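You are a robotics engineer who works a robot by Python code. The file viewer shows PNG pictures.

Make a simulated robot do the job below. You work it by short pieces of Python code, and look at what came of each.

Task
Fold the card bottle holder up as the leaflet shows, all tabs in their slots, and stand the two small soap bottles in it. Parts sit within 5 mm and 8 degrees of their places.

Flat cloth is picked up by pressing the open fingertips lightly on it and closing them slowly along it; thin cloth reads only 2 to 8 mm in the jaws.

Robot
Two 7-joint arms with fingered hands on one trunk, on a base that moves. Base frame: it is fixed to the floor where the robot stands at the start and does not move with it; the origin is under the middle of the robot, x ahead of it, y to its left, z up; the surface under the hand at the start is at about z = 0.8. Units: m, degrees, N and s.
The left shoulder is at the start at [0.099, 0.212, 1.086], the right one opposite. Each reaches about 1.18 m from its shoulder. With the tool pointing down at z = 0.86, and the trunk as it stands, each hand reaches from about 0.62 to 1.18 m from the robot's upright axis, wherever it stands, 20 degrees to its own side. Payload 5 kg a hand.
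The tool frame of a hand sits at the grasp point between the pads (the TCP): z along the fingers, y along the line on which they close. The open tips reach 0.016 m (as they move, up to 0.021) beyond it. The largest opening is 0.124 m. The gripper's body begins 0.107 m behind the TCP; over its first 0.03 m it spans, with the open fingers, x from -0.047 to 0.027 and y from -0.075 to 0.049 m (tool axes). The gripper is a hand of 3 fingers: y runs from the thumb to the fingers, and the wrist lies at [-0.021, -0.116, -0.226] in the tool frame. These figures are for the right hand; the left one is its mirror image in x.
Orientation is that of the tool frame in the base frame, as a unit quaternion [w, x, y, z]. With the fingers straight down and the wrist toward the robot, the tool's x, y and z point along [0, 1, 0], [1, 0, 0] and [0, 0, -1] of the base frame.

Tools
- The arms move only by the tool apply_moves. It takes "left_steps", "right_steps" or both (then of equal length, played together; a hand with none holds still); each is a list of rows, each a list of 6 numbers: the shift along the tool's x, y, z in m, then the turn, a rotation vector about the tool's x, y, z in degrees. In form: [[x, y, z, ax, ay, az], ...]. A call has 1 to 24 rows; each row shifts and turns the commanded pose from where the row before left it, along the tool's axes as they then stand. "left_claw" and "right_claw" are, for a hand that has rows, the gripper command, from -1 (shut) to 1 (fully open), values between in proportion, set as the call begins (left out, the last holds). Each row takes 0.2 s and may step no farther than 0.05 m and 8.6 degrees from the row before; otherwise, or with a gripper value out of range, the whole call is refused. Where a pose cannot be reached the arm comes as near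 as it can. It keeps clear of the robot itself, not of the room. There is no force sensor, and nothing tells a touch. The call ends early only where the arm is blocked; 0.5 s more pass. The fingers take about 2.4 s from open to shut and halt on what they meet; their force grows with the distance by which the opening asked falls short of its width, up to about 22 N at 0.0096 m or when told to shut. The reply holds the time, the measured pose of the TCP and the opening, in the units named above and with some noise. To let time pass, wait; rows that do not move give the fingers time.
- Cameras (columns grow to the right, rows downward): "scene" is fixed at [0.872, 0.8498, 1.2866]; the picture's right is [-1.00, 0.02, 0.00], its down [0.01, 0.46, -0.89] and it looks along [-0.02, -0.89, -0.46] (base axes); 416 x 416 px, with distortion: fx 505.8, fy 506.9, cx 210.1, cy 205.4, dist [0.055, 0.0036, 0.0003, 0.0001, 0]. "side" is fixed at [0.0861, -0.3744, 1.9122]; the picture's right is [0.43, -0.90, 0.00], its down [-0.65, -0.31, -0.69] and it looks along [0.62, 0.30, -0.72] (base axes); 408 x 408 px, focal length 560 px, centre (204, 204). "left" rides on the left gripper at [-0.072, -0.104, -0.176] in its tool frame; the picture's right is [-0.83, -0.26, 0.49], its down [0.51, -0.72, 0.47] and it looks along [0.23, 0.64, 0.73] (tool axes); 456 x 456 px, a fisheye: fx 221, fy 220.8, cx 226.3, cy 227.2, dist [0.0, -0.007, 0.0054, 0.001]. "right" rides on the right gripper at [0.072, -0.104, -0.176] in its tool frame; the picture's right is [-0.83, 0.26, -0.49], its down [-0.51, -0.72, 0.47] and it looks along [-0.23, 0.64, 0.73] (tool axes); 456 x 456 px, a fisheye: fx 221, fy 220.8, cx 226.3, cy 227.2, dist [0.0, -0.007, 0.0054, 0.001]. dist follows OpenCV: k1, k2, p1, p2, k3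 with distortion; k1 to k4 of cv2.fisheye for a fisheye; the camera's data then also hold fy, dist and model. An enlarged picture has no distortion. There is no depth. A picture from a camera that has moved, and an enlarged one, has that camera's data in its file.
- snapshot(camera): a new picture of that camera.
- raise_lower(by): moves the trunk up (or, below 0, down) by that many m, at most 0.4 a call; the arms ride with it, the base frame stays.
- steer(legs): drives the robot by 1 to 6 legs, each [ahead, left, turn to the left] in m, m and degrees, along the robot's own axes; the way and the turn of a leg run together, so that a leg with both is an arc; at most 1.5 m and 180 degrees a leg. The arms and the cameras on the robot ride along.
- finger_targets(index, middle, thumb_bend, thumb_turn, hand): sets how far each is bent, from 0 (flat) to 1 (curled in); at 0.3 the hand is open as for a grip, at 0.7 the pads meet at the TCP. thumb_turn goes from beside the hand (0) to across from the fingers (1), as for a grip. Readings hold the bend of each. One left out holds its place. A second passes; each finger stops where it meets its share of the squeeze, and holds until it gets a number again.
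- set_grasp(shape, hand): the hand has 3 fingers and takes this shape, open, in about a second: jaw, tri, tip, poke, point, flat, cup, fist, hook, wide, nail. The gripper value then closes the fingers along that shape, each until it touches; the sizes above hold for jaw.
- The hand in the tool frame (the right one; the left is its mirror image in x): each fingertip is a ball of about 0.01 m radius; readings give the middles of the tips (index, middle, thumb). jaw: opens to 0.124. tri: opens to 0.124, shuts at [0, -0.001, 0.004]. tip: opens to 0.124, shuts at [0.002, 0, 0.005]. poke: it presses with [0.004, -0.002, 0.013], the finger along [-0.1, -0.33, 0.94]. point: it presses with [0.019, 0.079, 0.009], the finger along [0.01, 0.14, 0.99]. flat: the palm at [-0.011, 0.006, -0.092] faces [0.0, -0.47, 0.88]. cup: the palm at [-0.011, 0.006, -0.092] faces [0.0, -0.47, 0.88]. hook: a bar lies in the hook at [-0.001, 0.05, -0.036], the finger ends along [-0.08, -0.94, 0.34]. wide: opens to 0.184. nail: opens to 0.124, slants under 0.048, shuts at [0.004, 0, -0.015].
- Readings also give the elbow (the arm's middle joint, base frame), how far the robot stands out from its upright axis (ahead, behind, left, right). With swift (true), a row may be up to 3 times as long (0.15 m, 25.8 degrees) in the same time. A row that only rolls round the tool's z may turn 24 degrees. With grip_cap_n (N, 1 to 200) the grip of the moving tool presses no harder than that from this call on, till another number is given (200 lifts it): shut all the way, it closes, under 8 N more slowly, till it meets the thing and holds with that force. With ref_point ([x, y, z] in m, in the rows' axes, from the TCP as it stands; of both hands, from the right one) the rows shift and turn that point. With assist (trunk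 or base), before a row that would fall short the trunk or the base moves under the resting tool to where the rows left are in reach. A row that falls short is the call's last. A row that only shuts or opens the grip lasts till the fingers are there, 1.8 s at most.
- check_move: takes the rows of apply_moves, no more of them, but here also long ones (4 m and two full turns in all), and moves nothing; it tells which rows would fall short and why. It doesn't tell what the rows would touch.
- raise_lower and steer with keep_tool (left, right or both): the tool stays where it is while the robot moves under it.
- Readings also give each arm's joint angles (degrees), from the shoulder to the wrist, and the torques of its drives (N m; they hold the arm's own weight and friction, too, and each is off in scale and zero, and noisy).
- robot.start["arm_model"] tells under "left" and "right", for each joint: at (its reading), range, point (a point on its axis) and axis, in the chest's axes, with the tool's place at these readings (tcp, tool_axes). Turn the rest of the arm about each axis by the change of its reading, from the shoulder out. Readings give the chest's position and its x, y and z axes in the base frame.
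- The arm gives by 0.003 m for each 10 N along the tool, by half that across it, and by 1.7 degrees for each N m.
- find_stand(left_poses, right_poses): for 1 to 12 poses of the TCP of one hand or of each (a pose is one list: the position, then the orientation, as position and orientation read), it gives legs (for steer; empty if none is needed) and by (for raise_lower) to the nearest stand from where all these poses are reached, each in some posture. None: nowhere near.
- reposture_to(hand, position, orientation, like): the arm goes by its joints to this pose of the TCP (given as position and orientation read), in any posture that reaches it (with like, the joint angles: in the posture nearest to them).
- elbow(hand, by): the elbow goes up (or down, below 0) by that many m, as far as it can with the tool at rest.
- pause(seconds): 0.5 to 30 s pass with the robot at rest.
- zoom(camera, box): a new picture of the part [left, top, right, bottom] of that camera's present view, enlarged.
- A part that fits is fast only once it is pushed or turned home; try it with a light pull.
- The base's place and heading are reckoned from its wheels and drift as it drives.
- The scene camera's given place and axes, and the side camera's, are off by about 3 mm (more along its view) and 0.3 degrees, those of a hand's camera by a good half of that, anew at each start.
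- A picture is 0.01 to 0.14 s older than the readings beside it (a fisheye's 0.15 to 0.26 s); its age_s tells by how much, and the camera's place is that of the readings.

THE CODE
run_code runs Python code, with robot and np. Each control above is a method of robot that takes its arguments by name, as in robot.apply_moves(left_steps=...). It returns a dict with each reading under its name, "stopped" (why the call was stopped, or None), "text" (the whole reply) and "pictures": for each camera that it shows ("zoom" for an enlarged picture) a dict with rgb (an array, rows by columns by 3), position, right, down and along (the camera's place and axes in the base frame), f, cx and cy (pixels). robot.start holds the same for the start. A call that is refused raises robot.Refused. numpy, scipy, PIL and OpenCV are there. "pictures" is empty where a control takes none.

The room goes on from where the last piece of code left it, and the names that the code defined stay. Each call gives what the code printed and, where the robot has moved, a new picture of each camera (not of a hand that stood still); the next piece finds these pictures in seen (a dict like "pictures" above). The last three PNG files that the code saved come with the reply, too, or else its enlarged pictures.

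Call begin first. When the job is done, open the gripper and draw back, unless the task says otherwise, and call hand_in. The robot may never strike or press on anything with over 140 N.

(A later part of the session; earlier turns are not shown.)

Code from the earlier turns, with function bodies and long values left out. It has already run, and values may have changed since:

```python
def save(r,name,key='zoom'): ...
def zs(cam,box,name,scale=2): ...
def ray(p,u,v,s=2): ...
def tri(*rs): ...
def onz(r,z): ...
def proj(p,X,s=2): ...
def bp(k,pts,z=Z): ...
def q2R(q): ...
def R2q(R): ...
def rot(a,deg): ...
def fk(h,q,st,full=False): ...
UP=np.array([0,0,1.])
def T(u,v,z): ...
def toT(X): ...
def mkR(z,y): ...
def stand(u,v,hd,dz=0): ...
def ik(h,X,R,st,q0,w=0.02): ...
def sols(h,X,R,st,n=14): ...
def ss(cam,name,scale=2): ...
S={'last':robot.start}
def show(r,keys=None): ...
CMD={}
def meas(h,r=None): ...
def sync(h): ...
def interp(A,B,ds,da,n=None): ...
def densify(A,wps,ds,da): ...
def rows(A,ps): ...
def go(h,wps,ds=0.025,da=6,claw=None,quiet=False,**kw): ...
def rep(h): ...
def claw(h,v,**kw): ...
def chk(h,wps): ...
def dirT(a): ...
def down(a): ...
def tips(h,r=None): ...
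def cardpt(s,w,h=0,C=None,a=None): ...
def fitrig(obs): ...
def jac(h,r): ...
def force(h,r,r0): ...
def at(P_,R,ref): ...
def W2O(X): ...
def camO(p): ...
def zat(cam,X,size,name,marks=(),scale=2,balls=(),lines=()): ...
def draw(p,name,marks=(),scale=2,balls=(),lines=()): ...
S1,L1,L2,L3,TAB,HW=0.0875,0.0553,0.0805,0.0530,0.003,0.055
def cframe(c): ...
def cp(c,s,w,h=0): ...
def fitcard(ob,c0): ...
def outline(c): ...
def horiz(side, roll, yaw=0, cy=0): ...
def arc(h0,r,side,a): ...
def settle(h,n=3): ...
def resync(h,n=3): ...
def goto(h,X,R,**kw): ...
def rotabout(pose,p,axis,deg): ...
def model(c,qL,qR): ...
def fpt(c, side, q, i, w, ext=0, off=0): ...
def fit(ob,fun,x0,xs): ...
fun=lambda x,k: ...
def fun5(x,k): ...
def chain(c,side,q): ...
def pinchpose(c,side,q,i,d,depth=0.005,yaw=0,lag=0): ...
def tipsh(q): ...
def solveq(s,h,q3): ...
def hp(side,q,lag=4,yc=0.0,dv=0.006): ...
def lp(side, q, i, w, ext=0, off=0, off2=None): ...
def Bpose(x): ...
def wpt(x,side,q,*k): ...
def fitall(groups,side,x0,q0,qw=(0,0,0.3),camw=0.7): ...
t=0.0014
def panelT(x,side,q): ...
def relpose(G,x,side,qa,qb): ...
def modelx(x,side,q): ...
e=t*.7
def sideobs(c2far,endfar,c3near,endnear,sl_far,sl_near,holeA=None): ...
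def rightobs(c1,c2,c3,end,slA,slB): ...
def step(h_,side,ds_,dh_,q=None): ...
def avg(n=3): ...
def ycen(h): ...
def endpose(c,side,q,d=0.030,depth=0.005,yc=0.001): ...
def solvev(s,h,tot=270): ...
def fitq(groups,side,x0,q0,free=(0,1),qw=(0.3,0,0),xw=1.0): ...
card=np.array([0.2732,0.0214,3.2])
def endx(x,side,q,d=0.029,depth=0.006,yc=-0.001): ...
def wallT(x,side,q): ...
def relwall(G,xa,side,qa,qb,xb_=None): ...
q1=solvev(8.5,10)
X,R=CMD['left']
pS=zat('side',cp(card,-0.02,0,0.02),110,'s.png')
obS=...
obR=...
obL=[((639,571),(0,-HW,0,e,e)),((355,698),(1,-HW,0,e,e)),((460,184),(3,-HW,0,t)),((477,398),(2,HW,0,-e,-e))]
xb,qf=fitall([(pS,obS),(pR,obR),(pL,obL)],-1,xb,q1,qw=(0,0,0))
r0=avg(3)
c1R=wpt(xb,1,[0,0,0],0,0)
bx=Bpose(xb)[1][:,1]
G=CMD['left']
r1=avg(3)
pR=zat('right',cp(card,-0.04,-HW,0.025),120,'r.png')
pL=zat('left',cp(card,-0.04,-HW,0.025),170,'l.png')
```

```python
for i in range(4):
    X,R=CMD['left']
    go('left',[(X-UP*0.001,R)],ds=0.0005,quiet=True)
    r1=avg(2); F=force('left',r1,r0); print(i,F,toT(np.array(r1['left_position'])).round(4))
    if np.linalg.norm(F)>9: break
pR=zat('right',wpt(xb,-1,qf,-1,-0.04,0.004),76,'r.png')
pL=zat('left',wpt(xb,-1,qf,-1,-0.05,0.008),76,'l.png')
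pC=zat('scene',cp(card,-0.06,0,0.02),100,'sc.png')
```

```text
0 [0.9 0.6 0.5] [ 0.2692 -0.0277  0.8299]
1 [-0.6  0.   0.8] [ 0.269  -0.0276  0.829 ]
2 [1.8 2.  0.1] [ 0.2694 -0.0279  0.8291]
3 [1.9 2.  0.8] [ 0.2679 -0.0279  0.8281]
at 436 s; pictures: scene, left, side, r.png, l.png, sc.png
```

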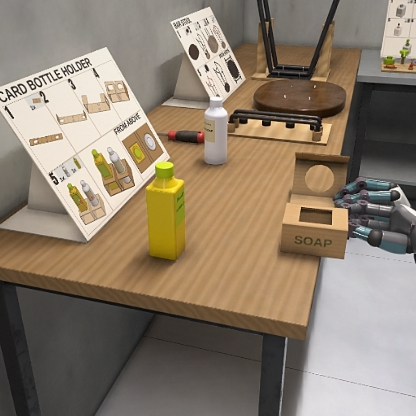

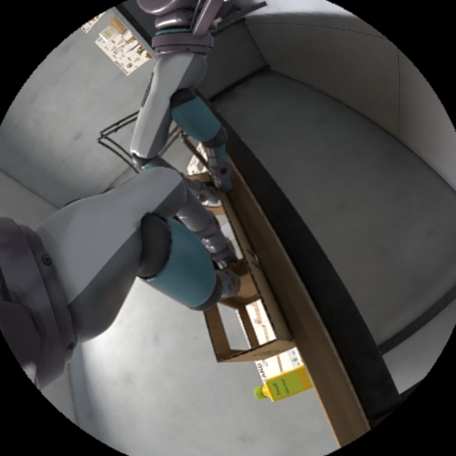

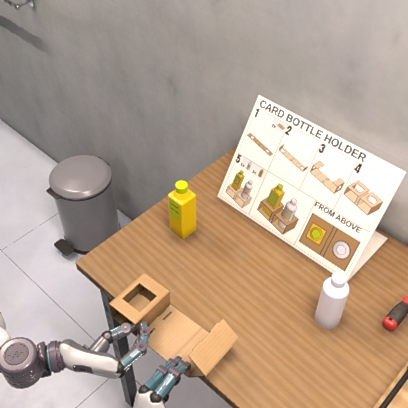

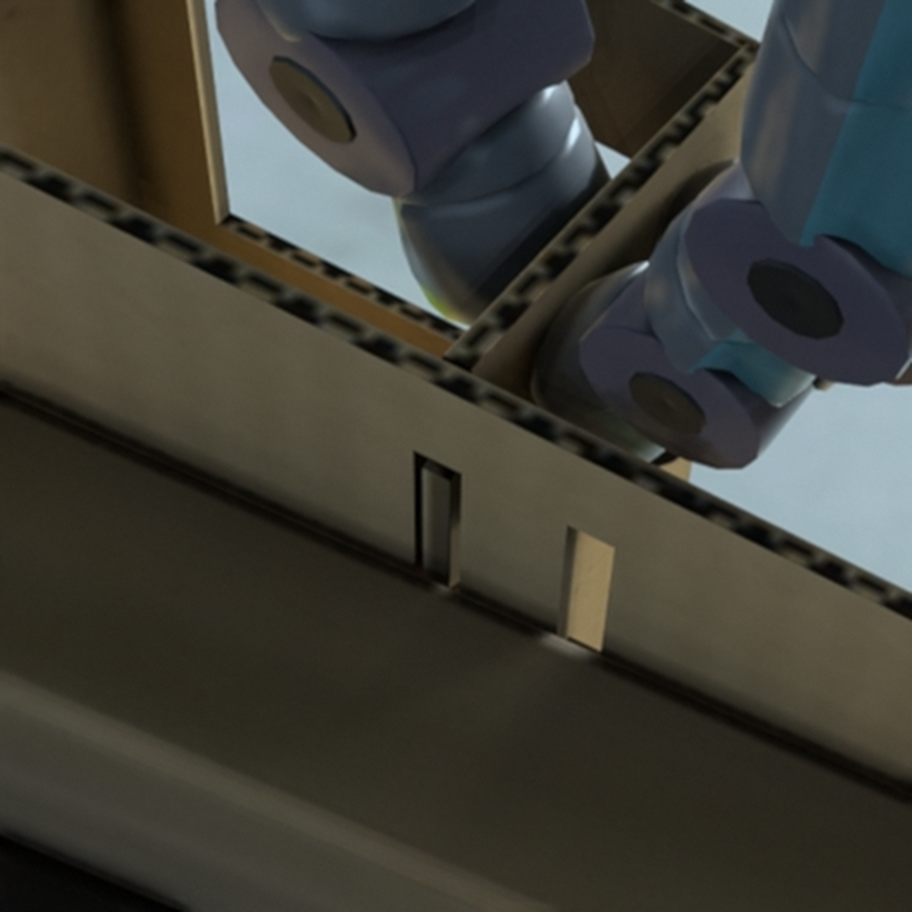

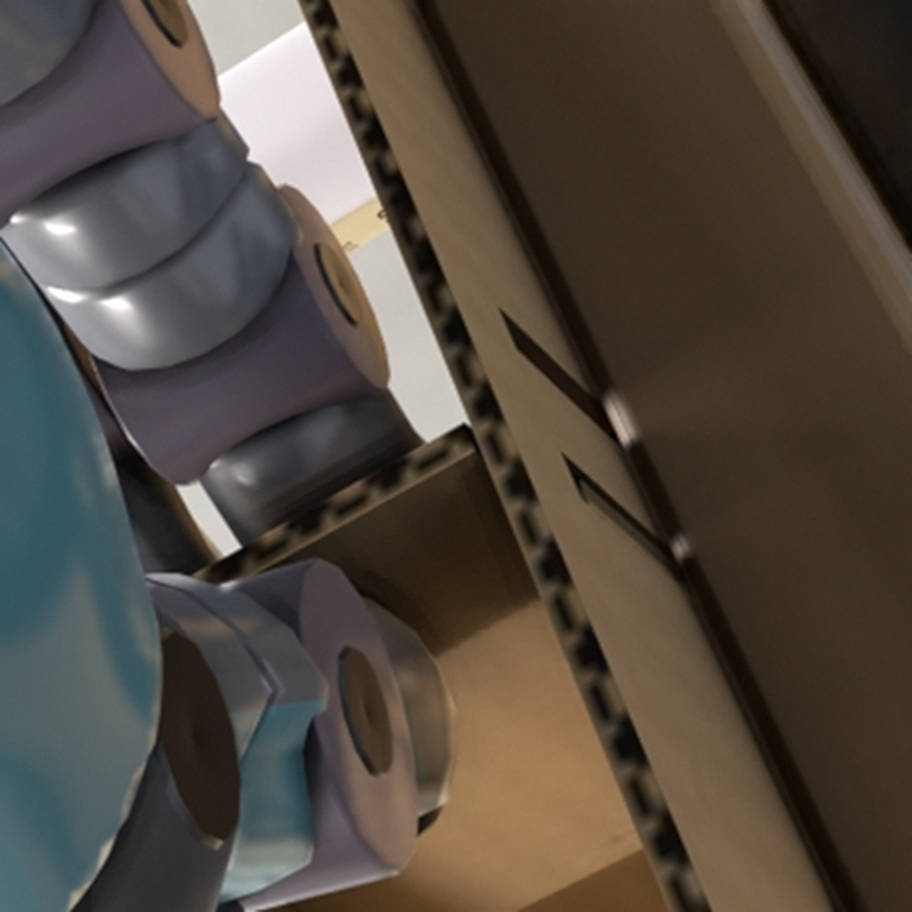

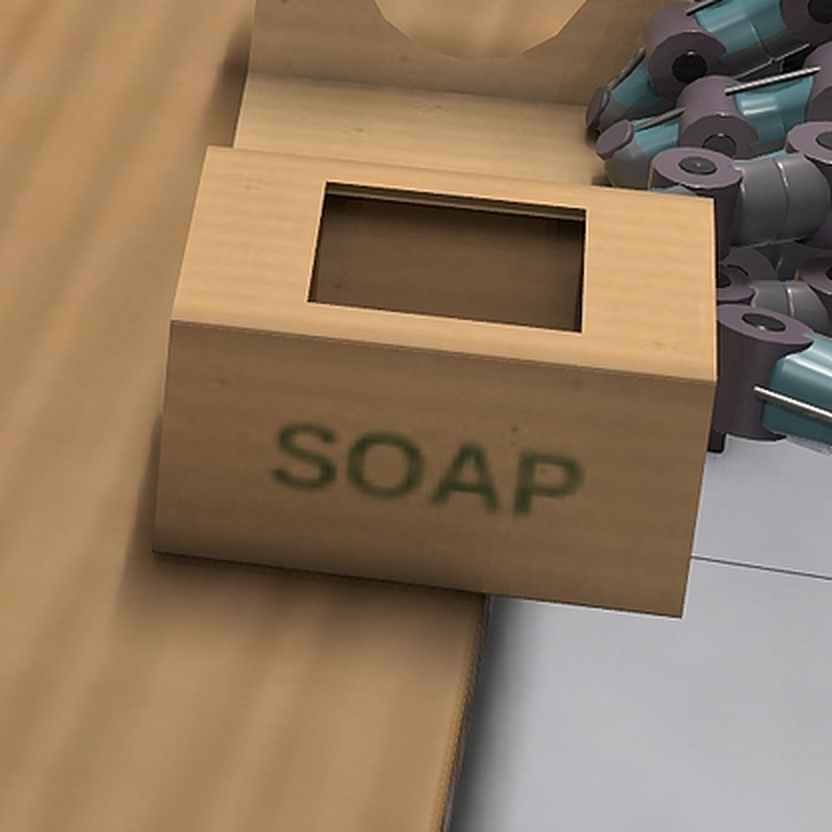

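```python
rR0=r1
for i in range(4):
    X,R=CMD['left']
    go('left',[(X-UP*0.001,R)],ds=0.0005,quiet=True)
    r1=avg(2); F=force('left',r1,r0); print(i,F,force('right',r1,rR0),toT(np.array(r1['left_position'])).round(4))
    if np.linalg.norm(F)>8: break
rep('left')
pR=zat('right',wpt(xb,-1,qf,-1,-0.04,0.004),76,'r.png')
pL=zat('left',wpt(xb,-1,qf,-1,-0.05,0.008),76,'l.png')
pC=zat('scene',cp(card,-0.06,0,0.02),100,'sc.png')
```

```text
0 [1.2 0.6 2.2] [-0.3  1.5 -0.4] [ 0.2679 -0.0273  0.8257]
1 [2.1 2.8 3.3] [-0.5  0.9 -1.1] [ 0.268  -0.0274  0.8254]
2 [-1.5 -0.1  5.1] [ 1.3  0.8 -1.2] [ 0.2691 -0.0281  0.8262]
3 [-0.3  0.7  7.2] [-0.4  1.1 -1.9] [ 0.269  -0.0283  0.8258]
left T [ 0.269  -0.0283  0.8258] err mm [ 1.2 -1.5  1.5] deg [ 0.   0.2 -0. ] w 0.0006 q [86, 45, -81, 121, -34, -41, 1] elb [-0.25 -0.4   0.88]
at 442 s; pictures: scene, right, side, r.png, l.png, sc.png
```

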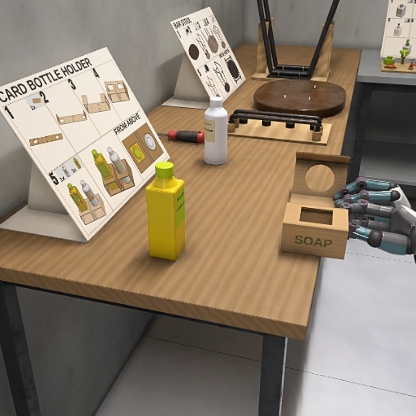

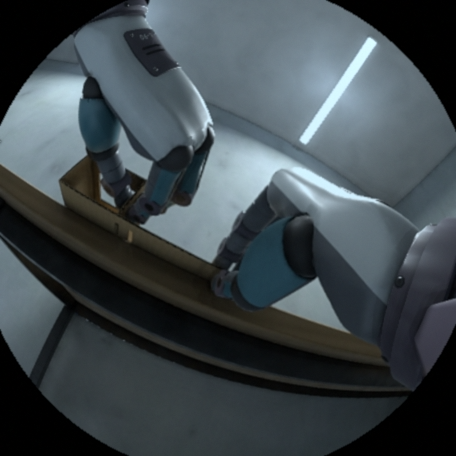

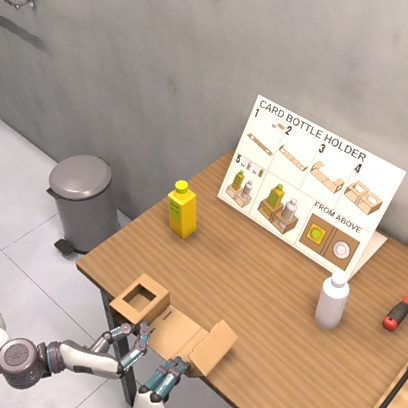

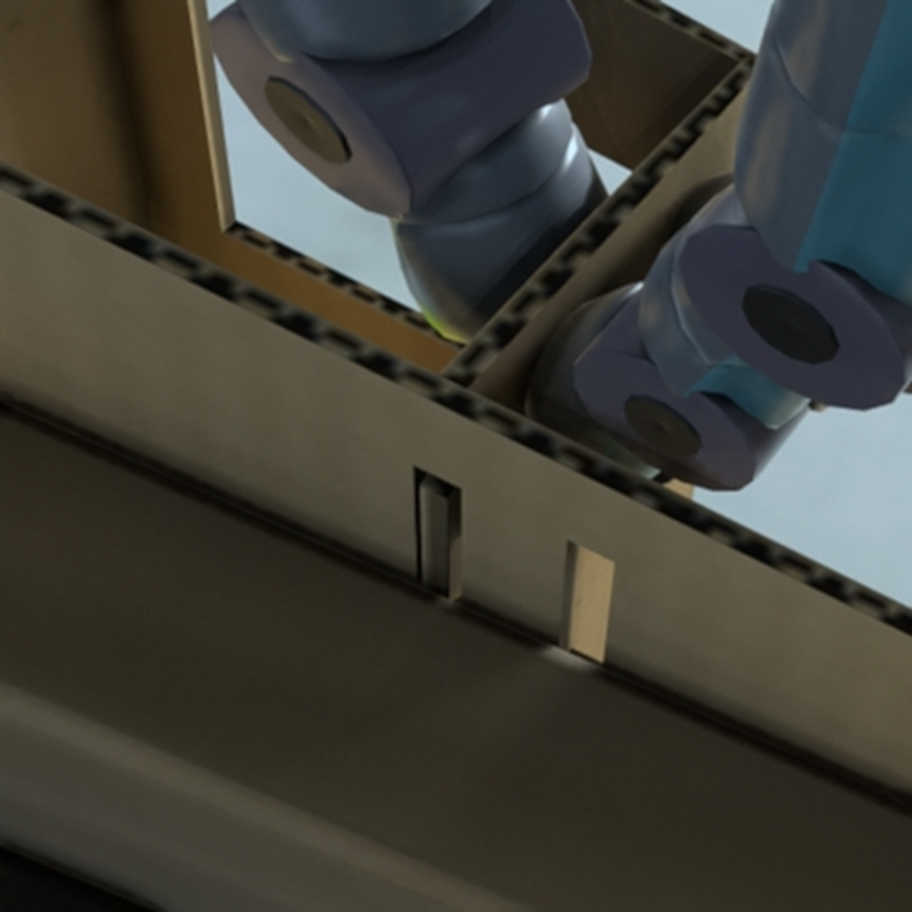

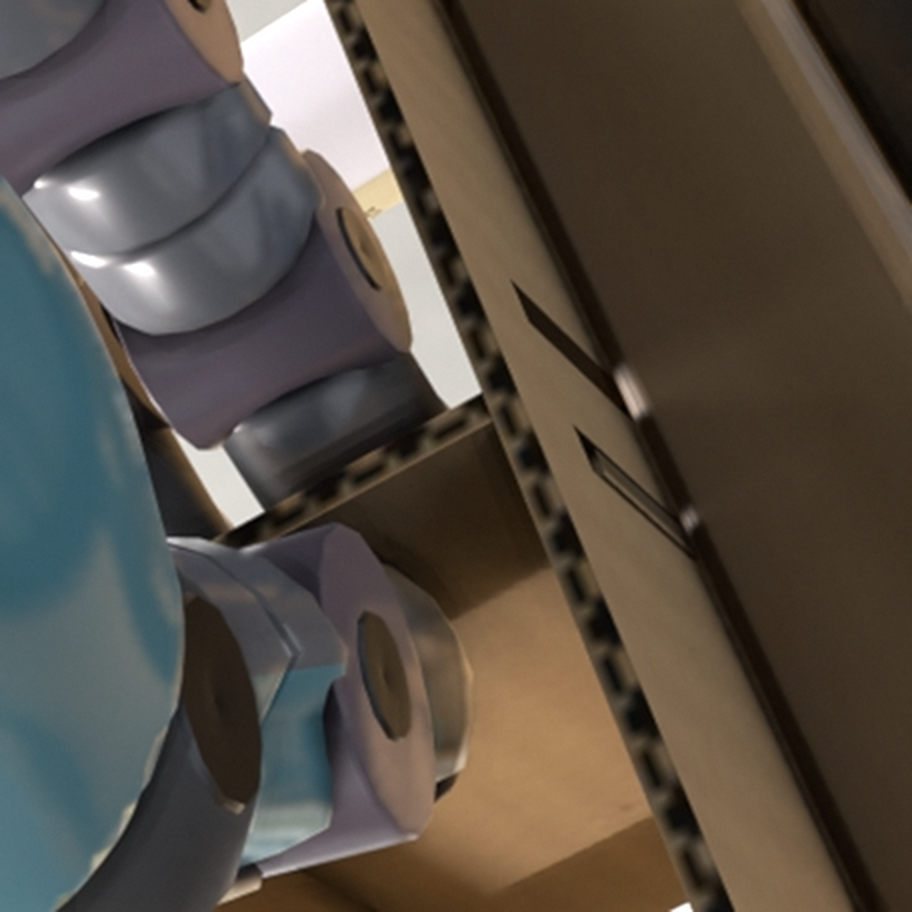

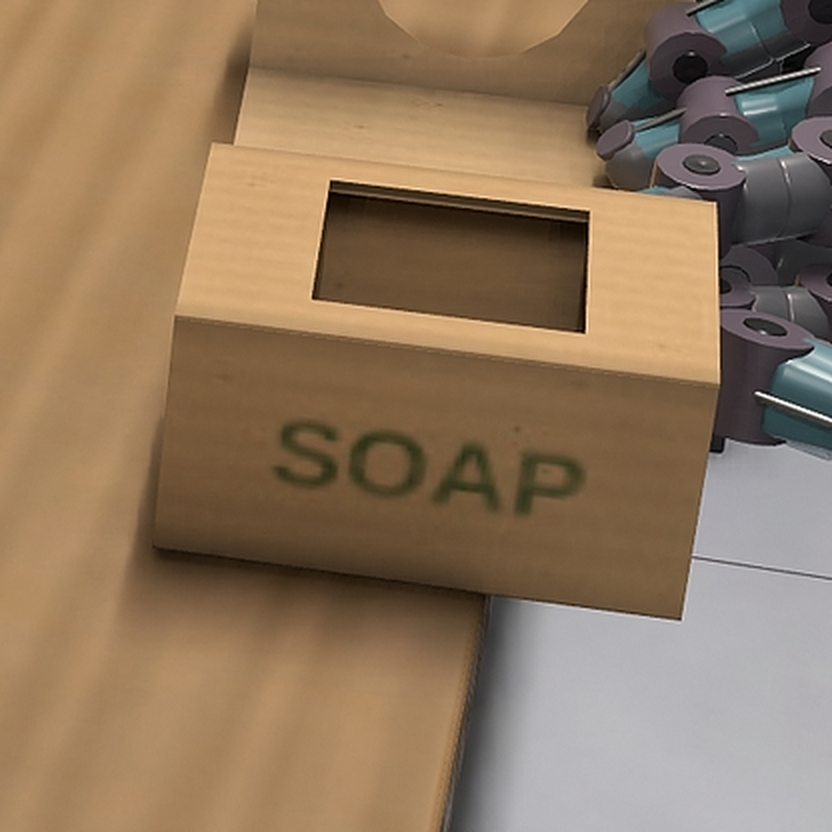

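```python
X,R=CMD['left']
go('left',[(X+UP*0.0025,R)],ds=0.0005)
robot.pause(seconds=30); robot.pause(seconds=30)
r1=avg(2); print(force('left',r1,r0)); rep('left')
claw('left',-0.92)
claw('left',-0.8)
claw('left',-0.7)
S['last']=robot.pause(seconds=1)
pR=zat('right',wpt(xb,-1,qf,-1,-0.04,0.004),76,'r.png')
pL=zat('left',wpt(xb,-1,qf,-1,-0.05,0.008),76,'l.png')
pC=zat('scene',cp(card,-0.06,0,0.02),100,'sc.png')
```

```text
left T [ 0.2689 -0.0282  0.8266] err mm [ 1.1 -1.4 -0.2] deg [ 0.  -0.1 -0.1] w 0.0006 q [87, 45, -81, 122, -34, -41, 1] elb [-0.26 -0.4   0.89]
[0.  0.9 2.4]
left T [ 0.2688 -0.0283  0.8266] err mm [ 1.  -1.5 -0.2] deg [ 0.  -0.1 -0.1] w 0.0014 q [87, 45, -81, 122, -34, -41, 1] elb [-0.26 -0.4   0.89]
left w 0.0049 [0.7, 0.7, 0.68, 1.0] [[-0.0064, 0.0091, 0.0041], [0.0144, 0.0092, 0.0032], [0.0007, -0.0128, 0.0028]] None
left w 0.0106 [0.66, 0.66, 0.67, 1.0] [[-0.0087, 0.0149, 0.0054], [0.0151, 0.0152, 0.0045], [0.0, -0.0173, 0.0038]] None
left w 0.017 [0.64, 0.64, 0.65, 1.0] [[-0.0079, 0.0195, 0.0044], [0.0152, 0.0201, 0.0049], [-0.0002, -0.0204, 0.0038]] None
at 508 s; pictures: scene, left, side, r.png, l.png, sc.png
```

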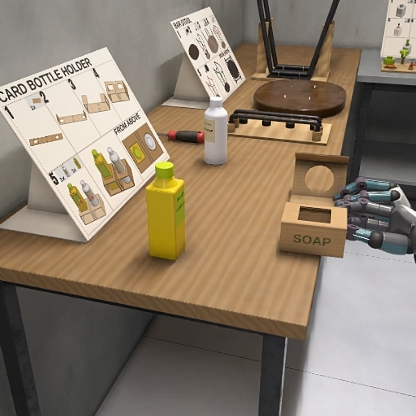

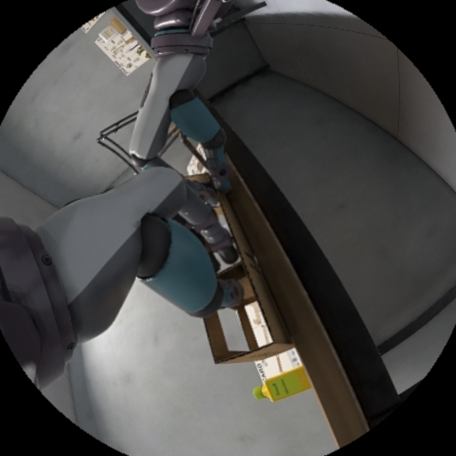

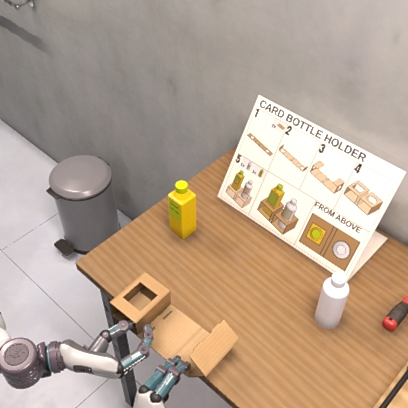

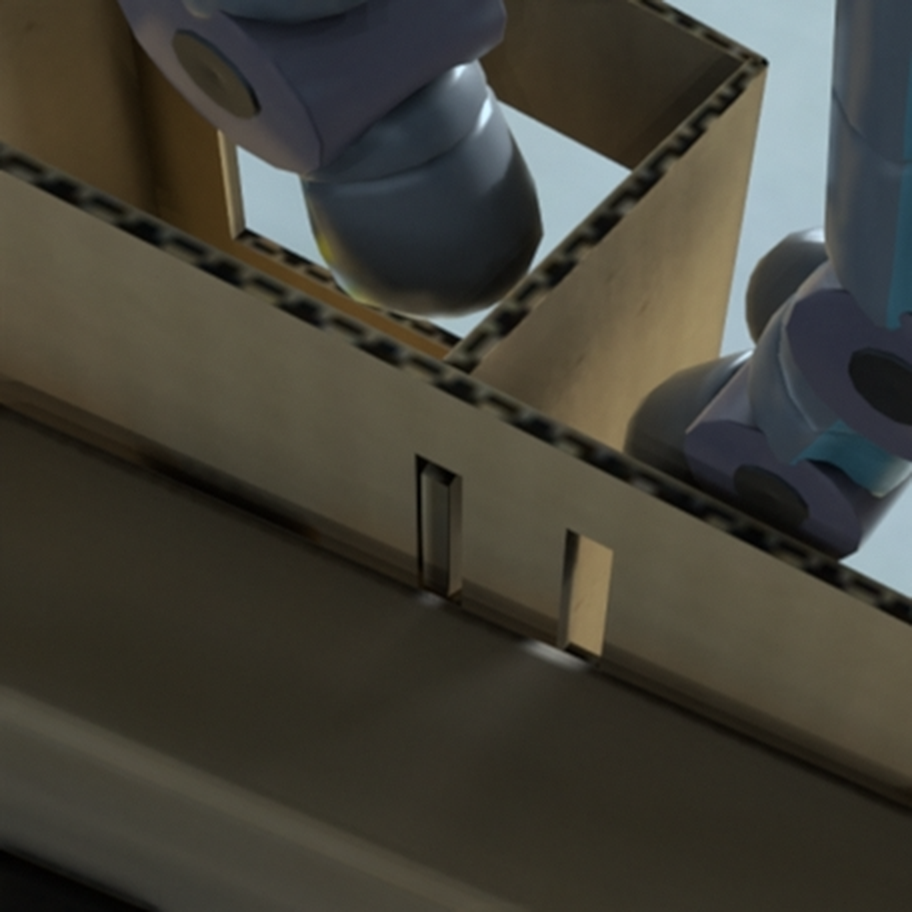

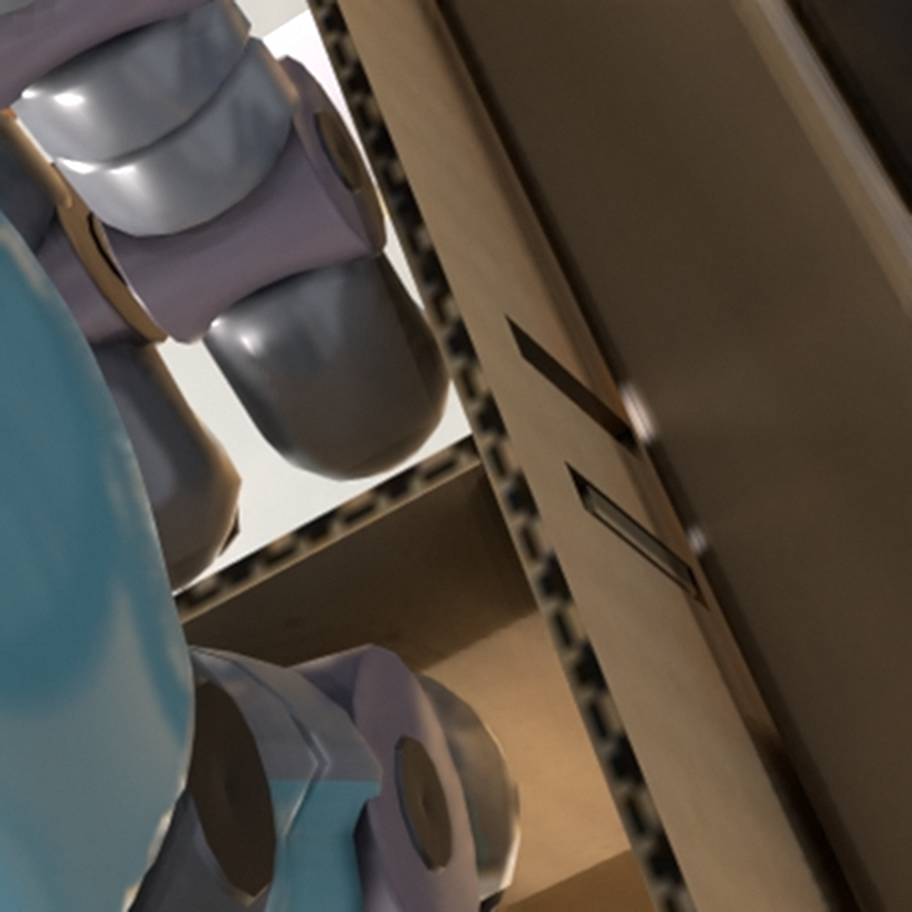

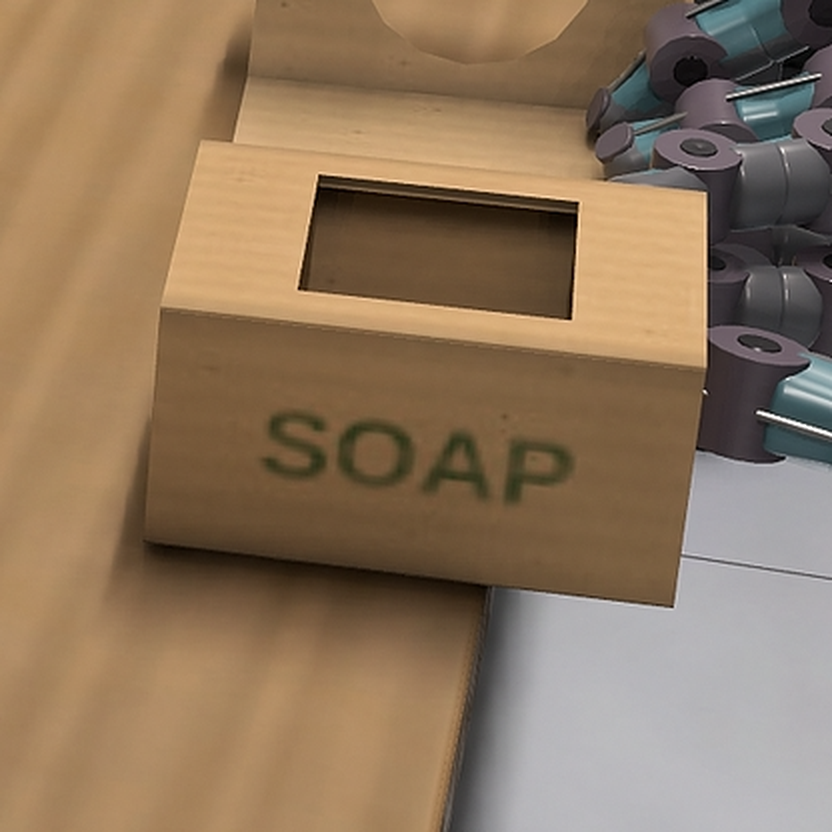

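```python
resync('left',2)
X,R=CMD['left']
bax=dirT(93.7)
go('left',[(X-bax*0.045+UP*0.001,R)],ds=0.008)
S['last']=robot.pause(seconds=0.5)
pL=zat('left',cp(card,-0.03,-HW,0.025),170,'l.png')
pR=zat('right',cp(card,-0.04,-HW,0.025),120,'r.png')
pS=zat('side',cp(card,0.02,0,0.02),150,'s.png')
```

```text
left T [ 0.2719 -0.0725  0.8256] err mm [ 0.2  0.6 -1.6] deg [ 0. -0. -0.] w 0.0173 q [84, 46, -82, 127, -35, -46, -1] elb [-0.26 -0.41  0.88]
at 511 s; pictures: scene, left, side, l.png, r.png, s.png
```

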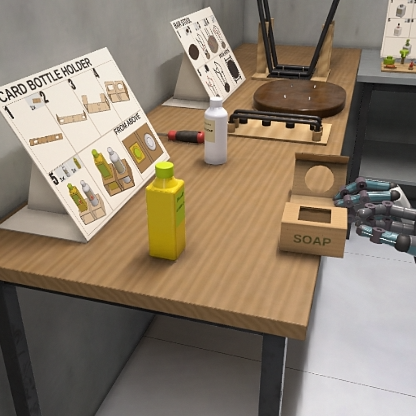

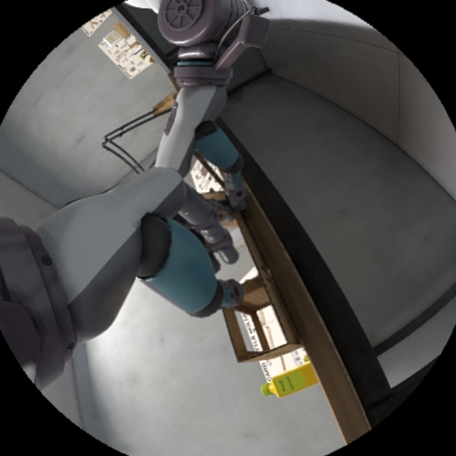

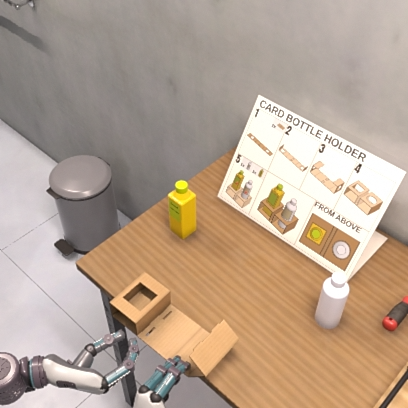

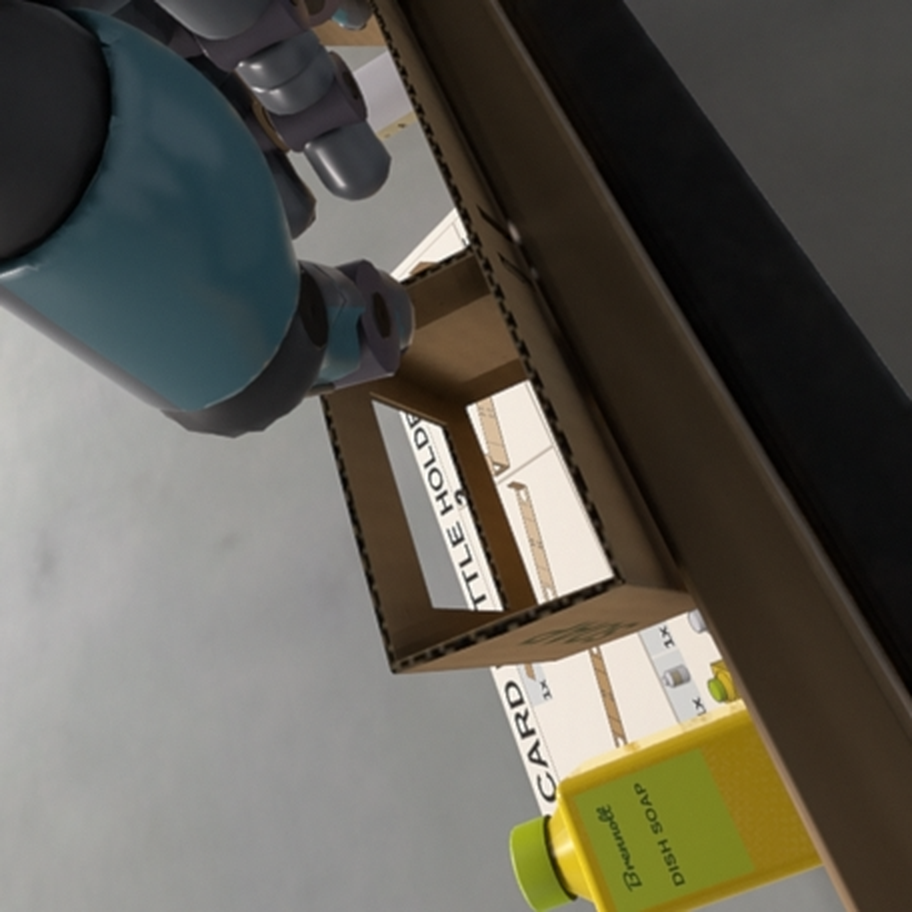

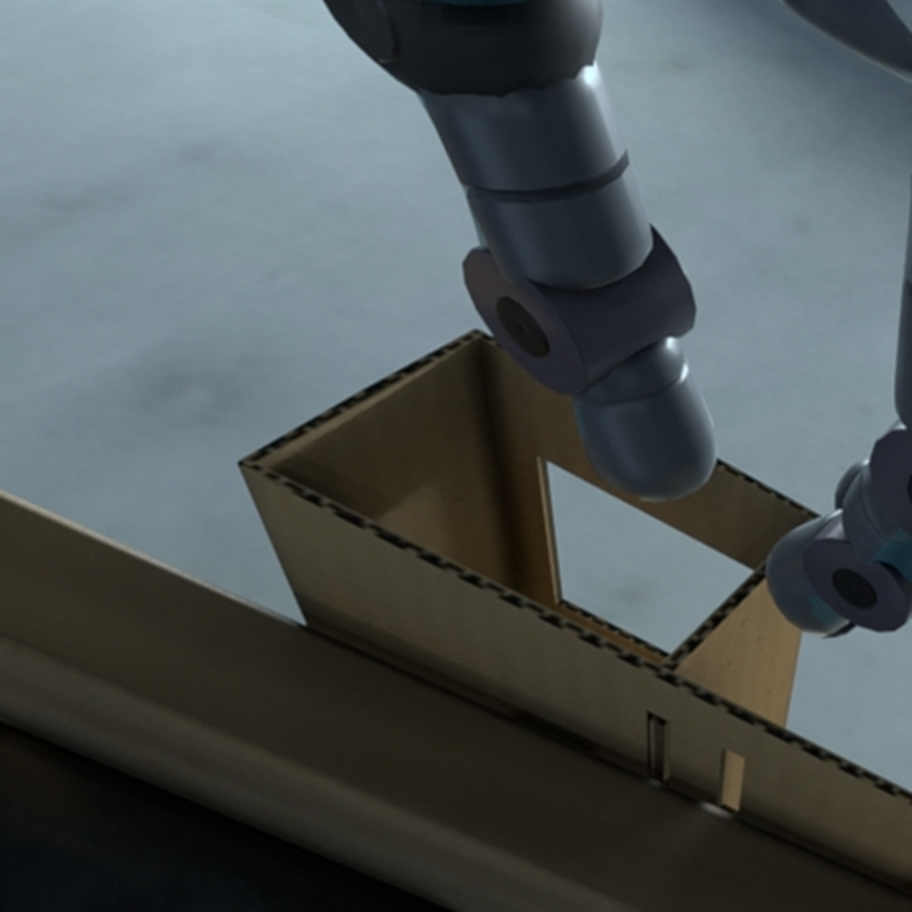

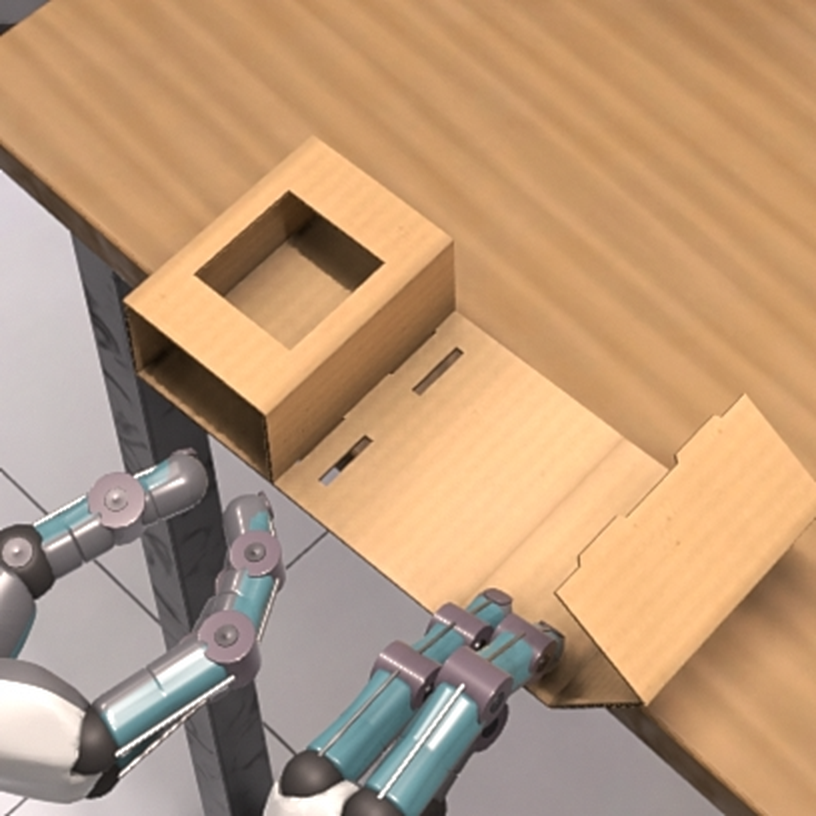

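```python
obS=[((139,375),(0,-HW,0,e,e)),((124,299),(1,-HW,0,e,e)),((313,135),(1,HW,0,e,e)),((268,413),(2,-HW,0,e,e)),((454,241),(2,HW,0,e,e)),((455,311),(3,HW,0,t)),((273,481),(3,-HW,0,t)),((463,352),(-1,0.0418,-0.0102,-t)),((328,485),(-1,-0.0418,-0.0102,-t)),((622,437),(-1,HW,-0.0878,-t))]
obR=[((239,463),(0,-HW,0,e,e)),((476,329),(1,-HW,0,e,e)),((676,671),(3,-HW,0,t)),((647,710),(-1,-0.0418,0.0102,t)),((721,747),(-1,-0.0418,-0.0058,t))]
obL=[((624,583),(0,-HW,0,e,e)),((393,673),(1,-HW,0,e,e)),((469,245),(3,-HW,0,t)),((467,406),(2,HW,0,-e,-e))]
xb,qf=fitall([(pS,obS),(pR,obR),(pL,obL)],-1,xb,np.array([90,90,90]),qw=(0,0,0))
print(sum(qf))
card=np.array([xb[0],xb[1],xb[3]]); bax=dirT(90+card[2]); qL=[90,90,90]
Rc=horiz(-1,0,8,card[2])
Pc=cp(card,-0.050,-HW+0.008,0.0275)
print(toT(Pc))
preC=(Pc-bax*0.045,Rc)
chk('left',[preC,(Pc,Rc)])
```

```text
base [0.2728 0.0219 0.8037] [ 3.4 -0.7  0.6] q [91.6 88.8 92. ] tip [ 8.3 -2.7] camoff [-0.7  0.1  0.4  0.6 -0.2 -0.7  0.1  0.2  0.3]
res [1.6 0.2 0.2 0.5 0.8 0.3 0.8 0.7 0.7 0.9 0.6 0.4 0.4 0.1 0.3 0.5 0.5 0.4 0.4]
272.34041178726574
[ 0.2257 -0.028   0.83  ]
every row is in reach
left fingertips at the last pose, as now bent (base frame): [[0.627, 0.063, 0.848], [0.636, 0.084, 0.848], [0.629, 0.07, 0.809]]
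at 511 s; pictures: scene, side
```

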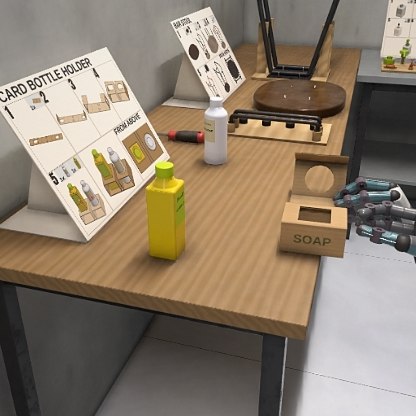

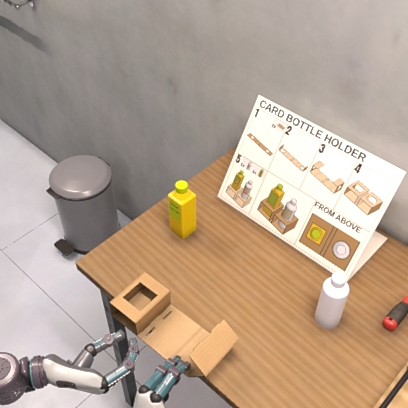

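```python
X,R=CMD['left']
go('left',[(X-dirT(card[2])*0.03,R)],ds=0.012,quiet=True)
go('left',[preC],ds=0.015,da=6,quiet=True)
claw('left',0.3)
goto('left',*preC)
rep('right')
sh=bax*0.045
pC=zat('scene',cp(card,-0.05,-0.06,0.025),130,'sc.png',balls=[b+sh for b in tips('left')])
pL=zat('left',Pc,230,'l.png',balls=[b+sh for b in tips('left')])
```

```text
left w 0.0812 [0.44, 0.44, 0.44, 0.99] [[-0.0077, 0.0492, 0.0043], [0.0158, 0.0504, 0.0057], [-0.0002, -0.0521, 0.0045]] None
left T [ 0.2272 -0.0753  0.8289] err mm [-1.1 -2.4 -1.1] deg [ 0.1  0.2 -0.1] w 0.0813 q [56, 35, -61, 113, -96, -64, 110] elb [-0.19 -0.52  0.73]
right T [ 0.3871 -0.0237  0.8032] err mm [-1.7 -0.3  0.2] deg [-0.1 -0.1 -0.2] w 0.0 q [43, 30, -35, 105, 63, 42, -44] elb [ 0.7  -0.6   0.69]
at 519 s; pictures: scene, left, side, sc.png, l.png
```

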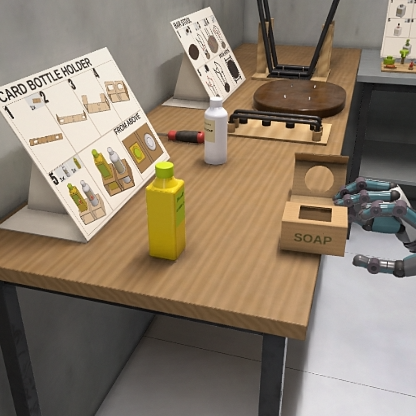

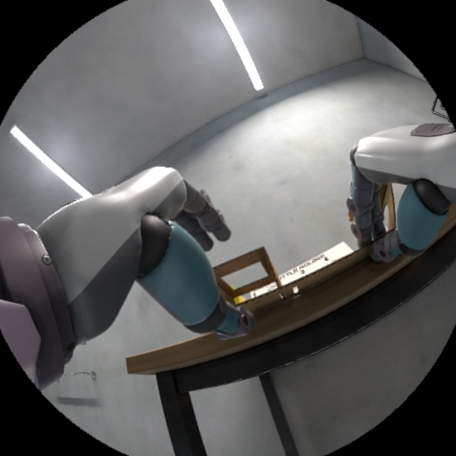

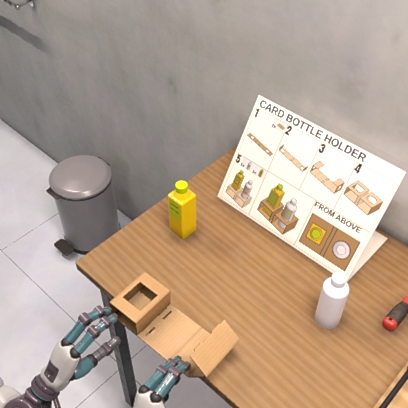

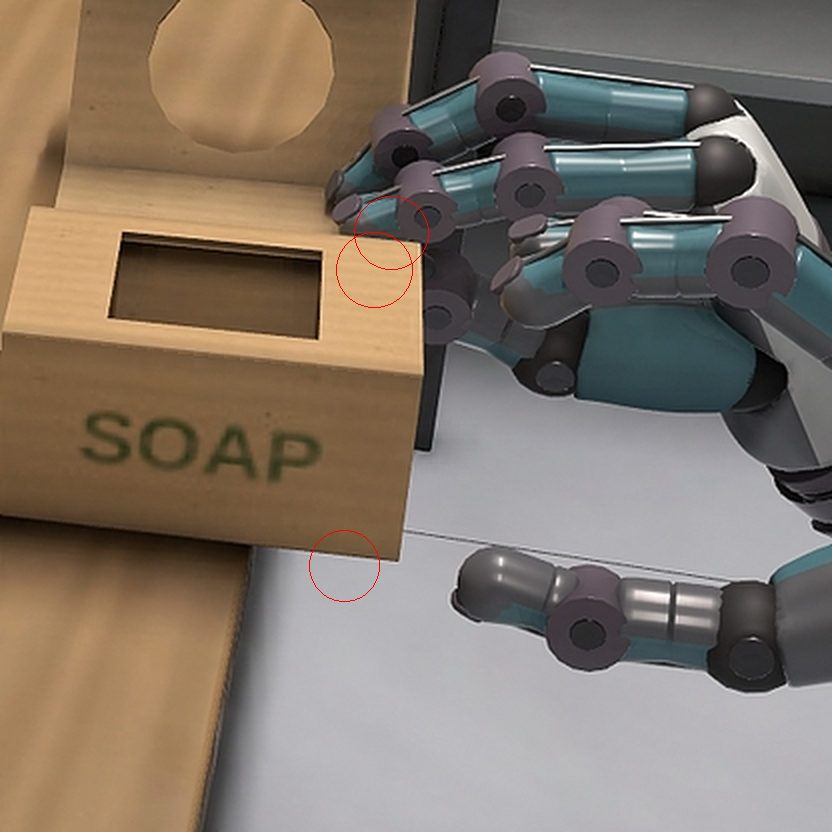

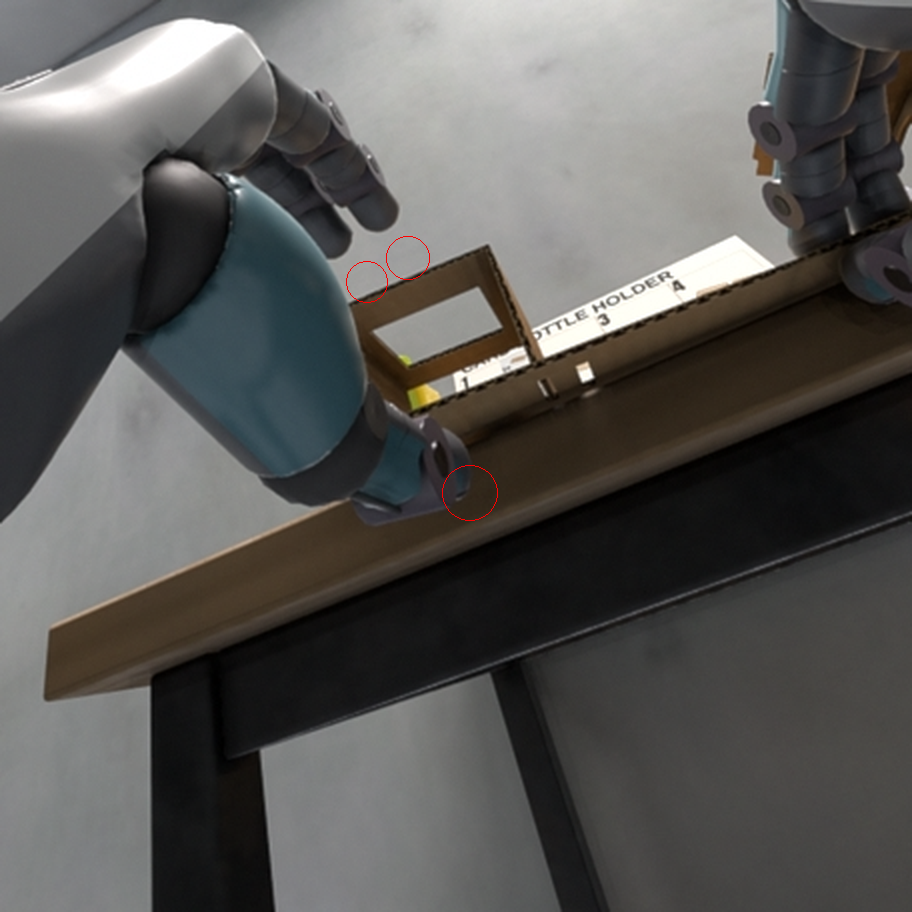

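```python
go('left',[(Pc+bax*0.002+UP*0.001,Rc)],ds=0.01)
claw('left',0.08)
claw('left',-1,grip_cap_n=6)
S['last']=robot.pause(seconds=1.5)
r=S['last']; print(r['left_grip_width'],r['left_fingertips']); rep('left')
pC=zat('scene',cp(card,-0.05,-0.06,0.025),130,'sc.png')
pL=zat('left',cp(card,0.0,-HW,0.02),150,'l.png')
pR=zat('right',cp(card,-0.04,-HW,0.025),120,'r.png')
```

```text
left T [ 0.2269 -0.0275  0.8306] err mm [ 1.3 -1.5 -0.4] deg [ 0.1  0.2 -0.1] w 0.0813 q [60, 34, -60, 107, -94, -62, 112] elb [-0.18 -0.49  0.74]
left w 0.0665 [0.49, 0.48, 0.48, 1.0] [[-0.0076, 0.0412, 0.005], [0.0156, 0.0435, 0.0053], [0.0, -0.0439, 0.0035]] None
left w 0.0546 [0.53, 0.53, 0.52, 1.0] [[-0.0081, 0.0356, 0.0043], [0.0153, 0.0372, 0.0049], [-0.0001, -0.0379, 0.0033]] None
0.0536 [[-0.0081, 0.0356, 0.0043], [0.0162, 0.0354, 0.0051], [-0.0001, -0.0379, 0.0033]]
left T [ 0.2268 -0.0276  0.831 ] err mm [ 1.2 -1.6  0. ] deg [ 0.1  0.1 -0.2] w 0.0536 q [60, 34, -60, 107, -94, -62, 112] elb [-0.18 -0.49  0.74]
at 525 s; pictures: scene, right, left, side, sc.png, l.png, r.png
```

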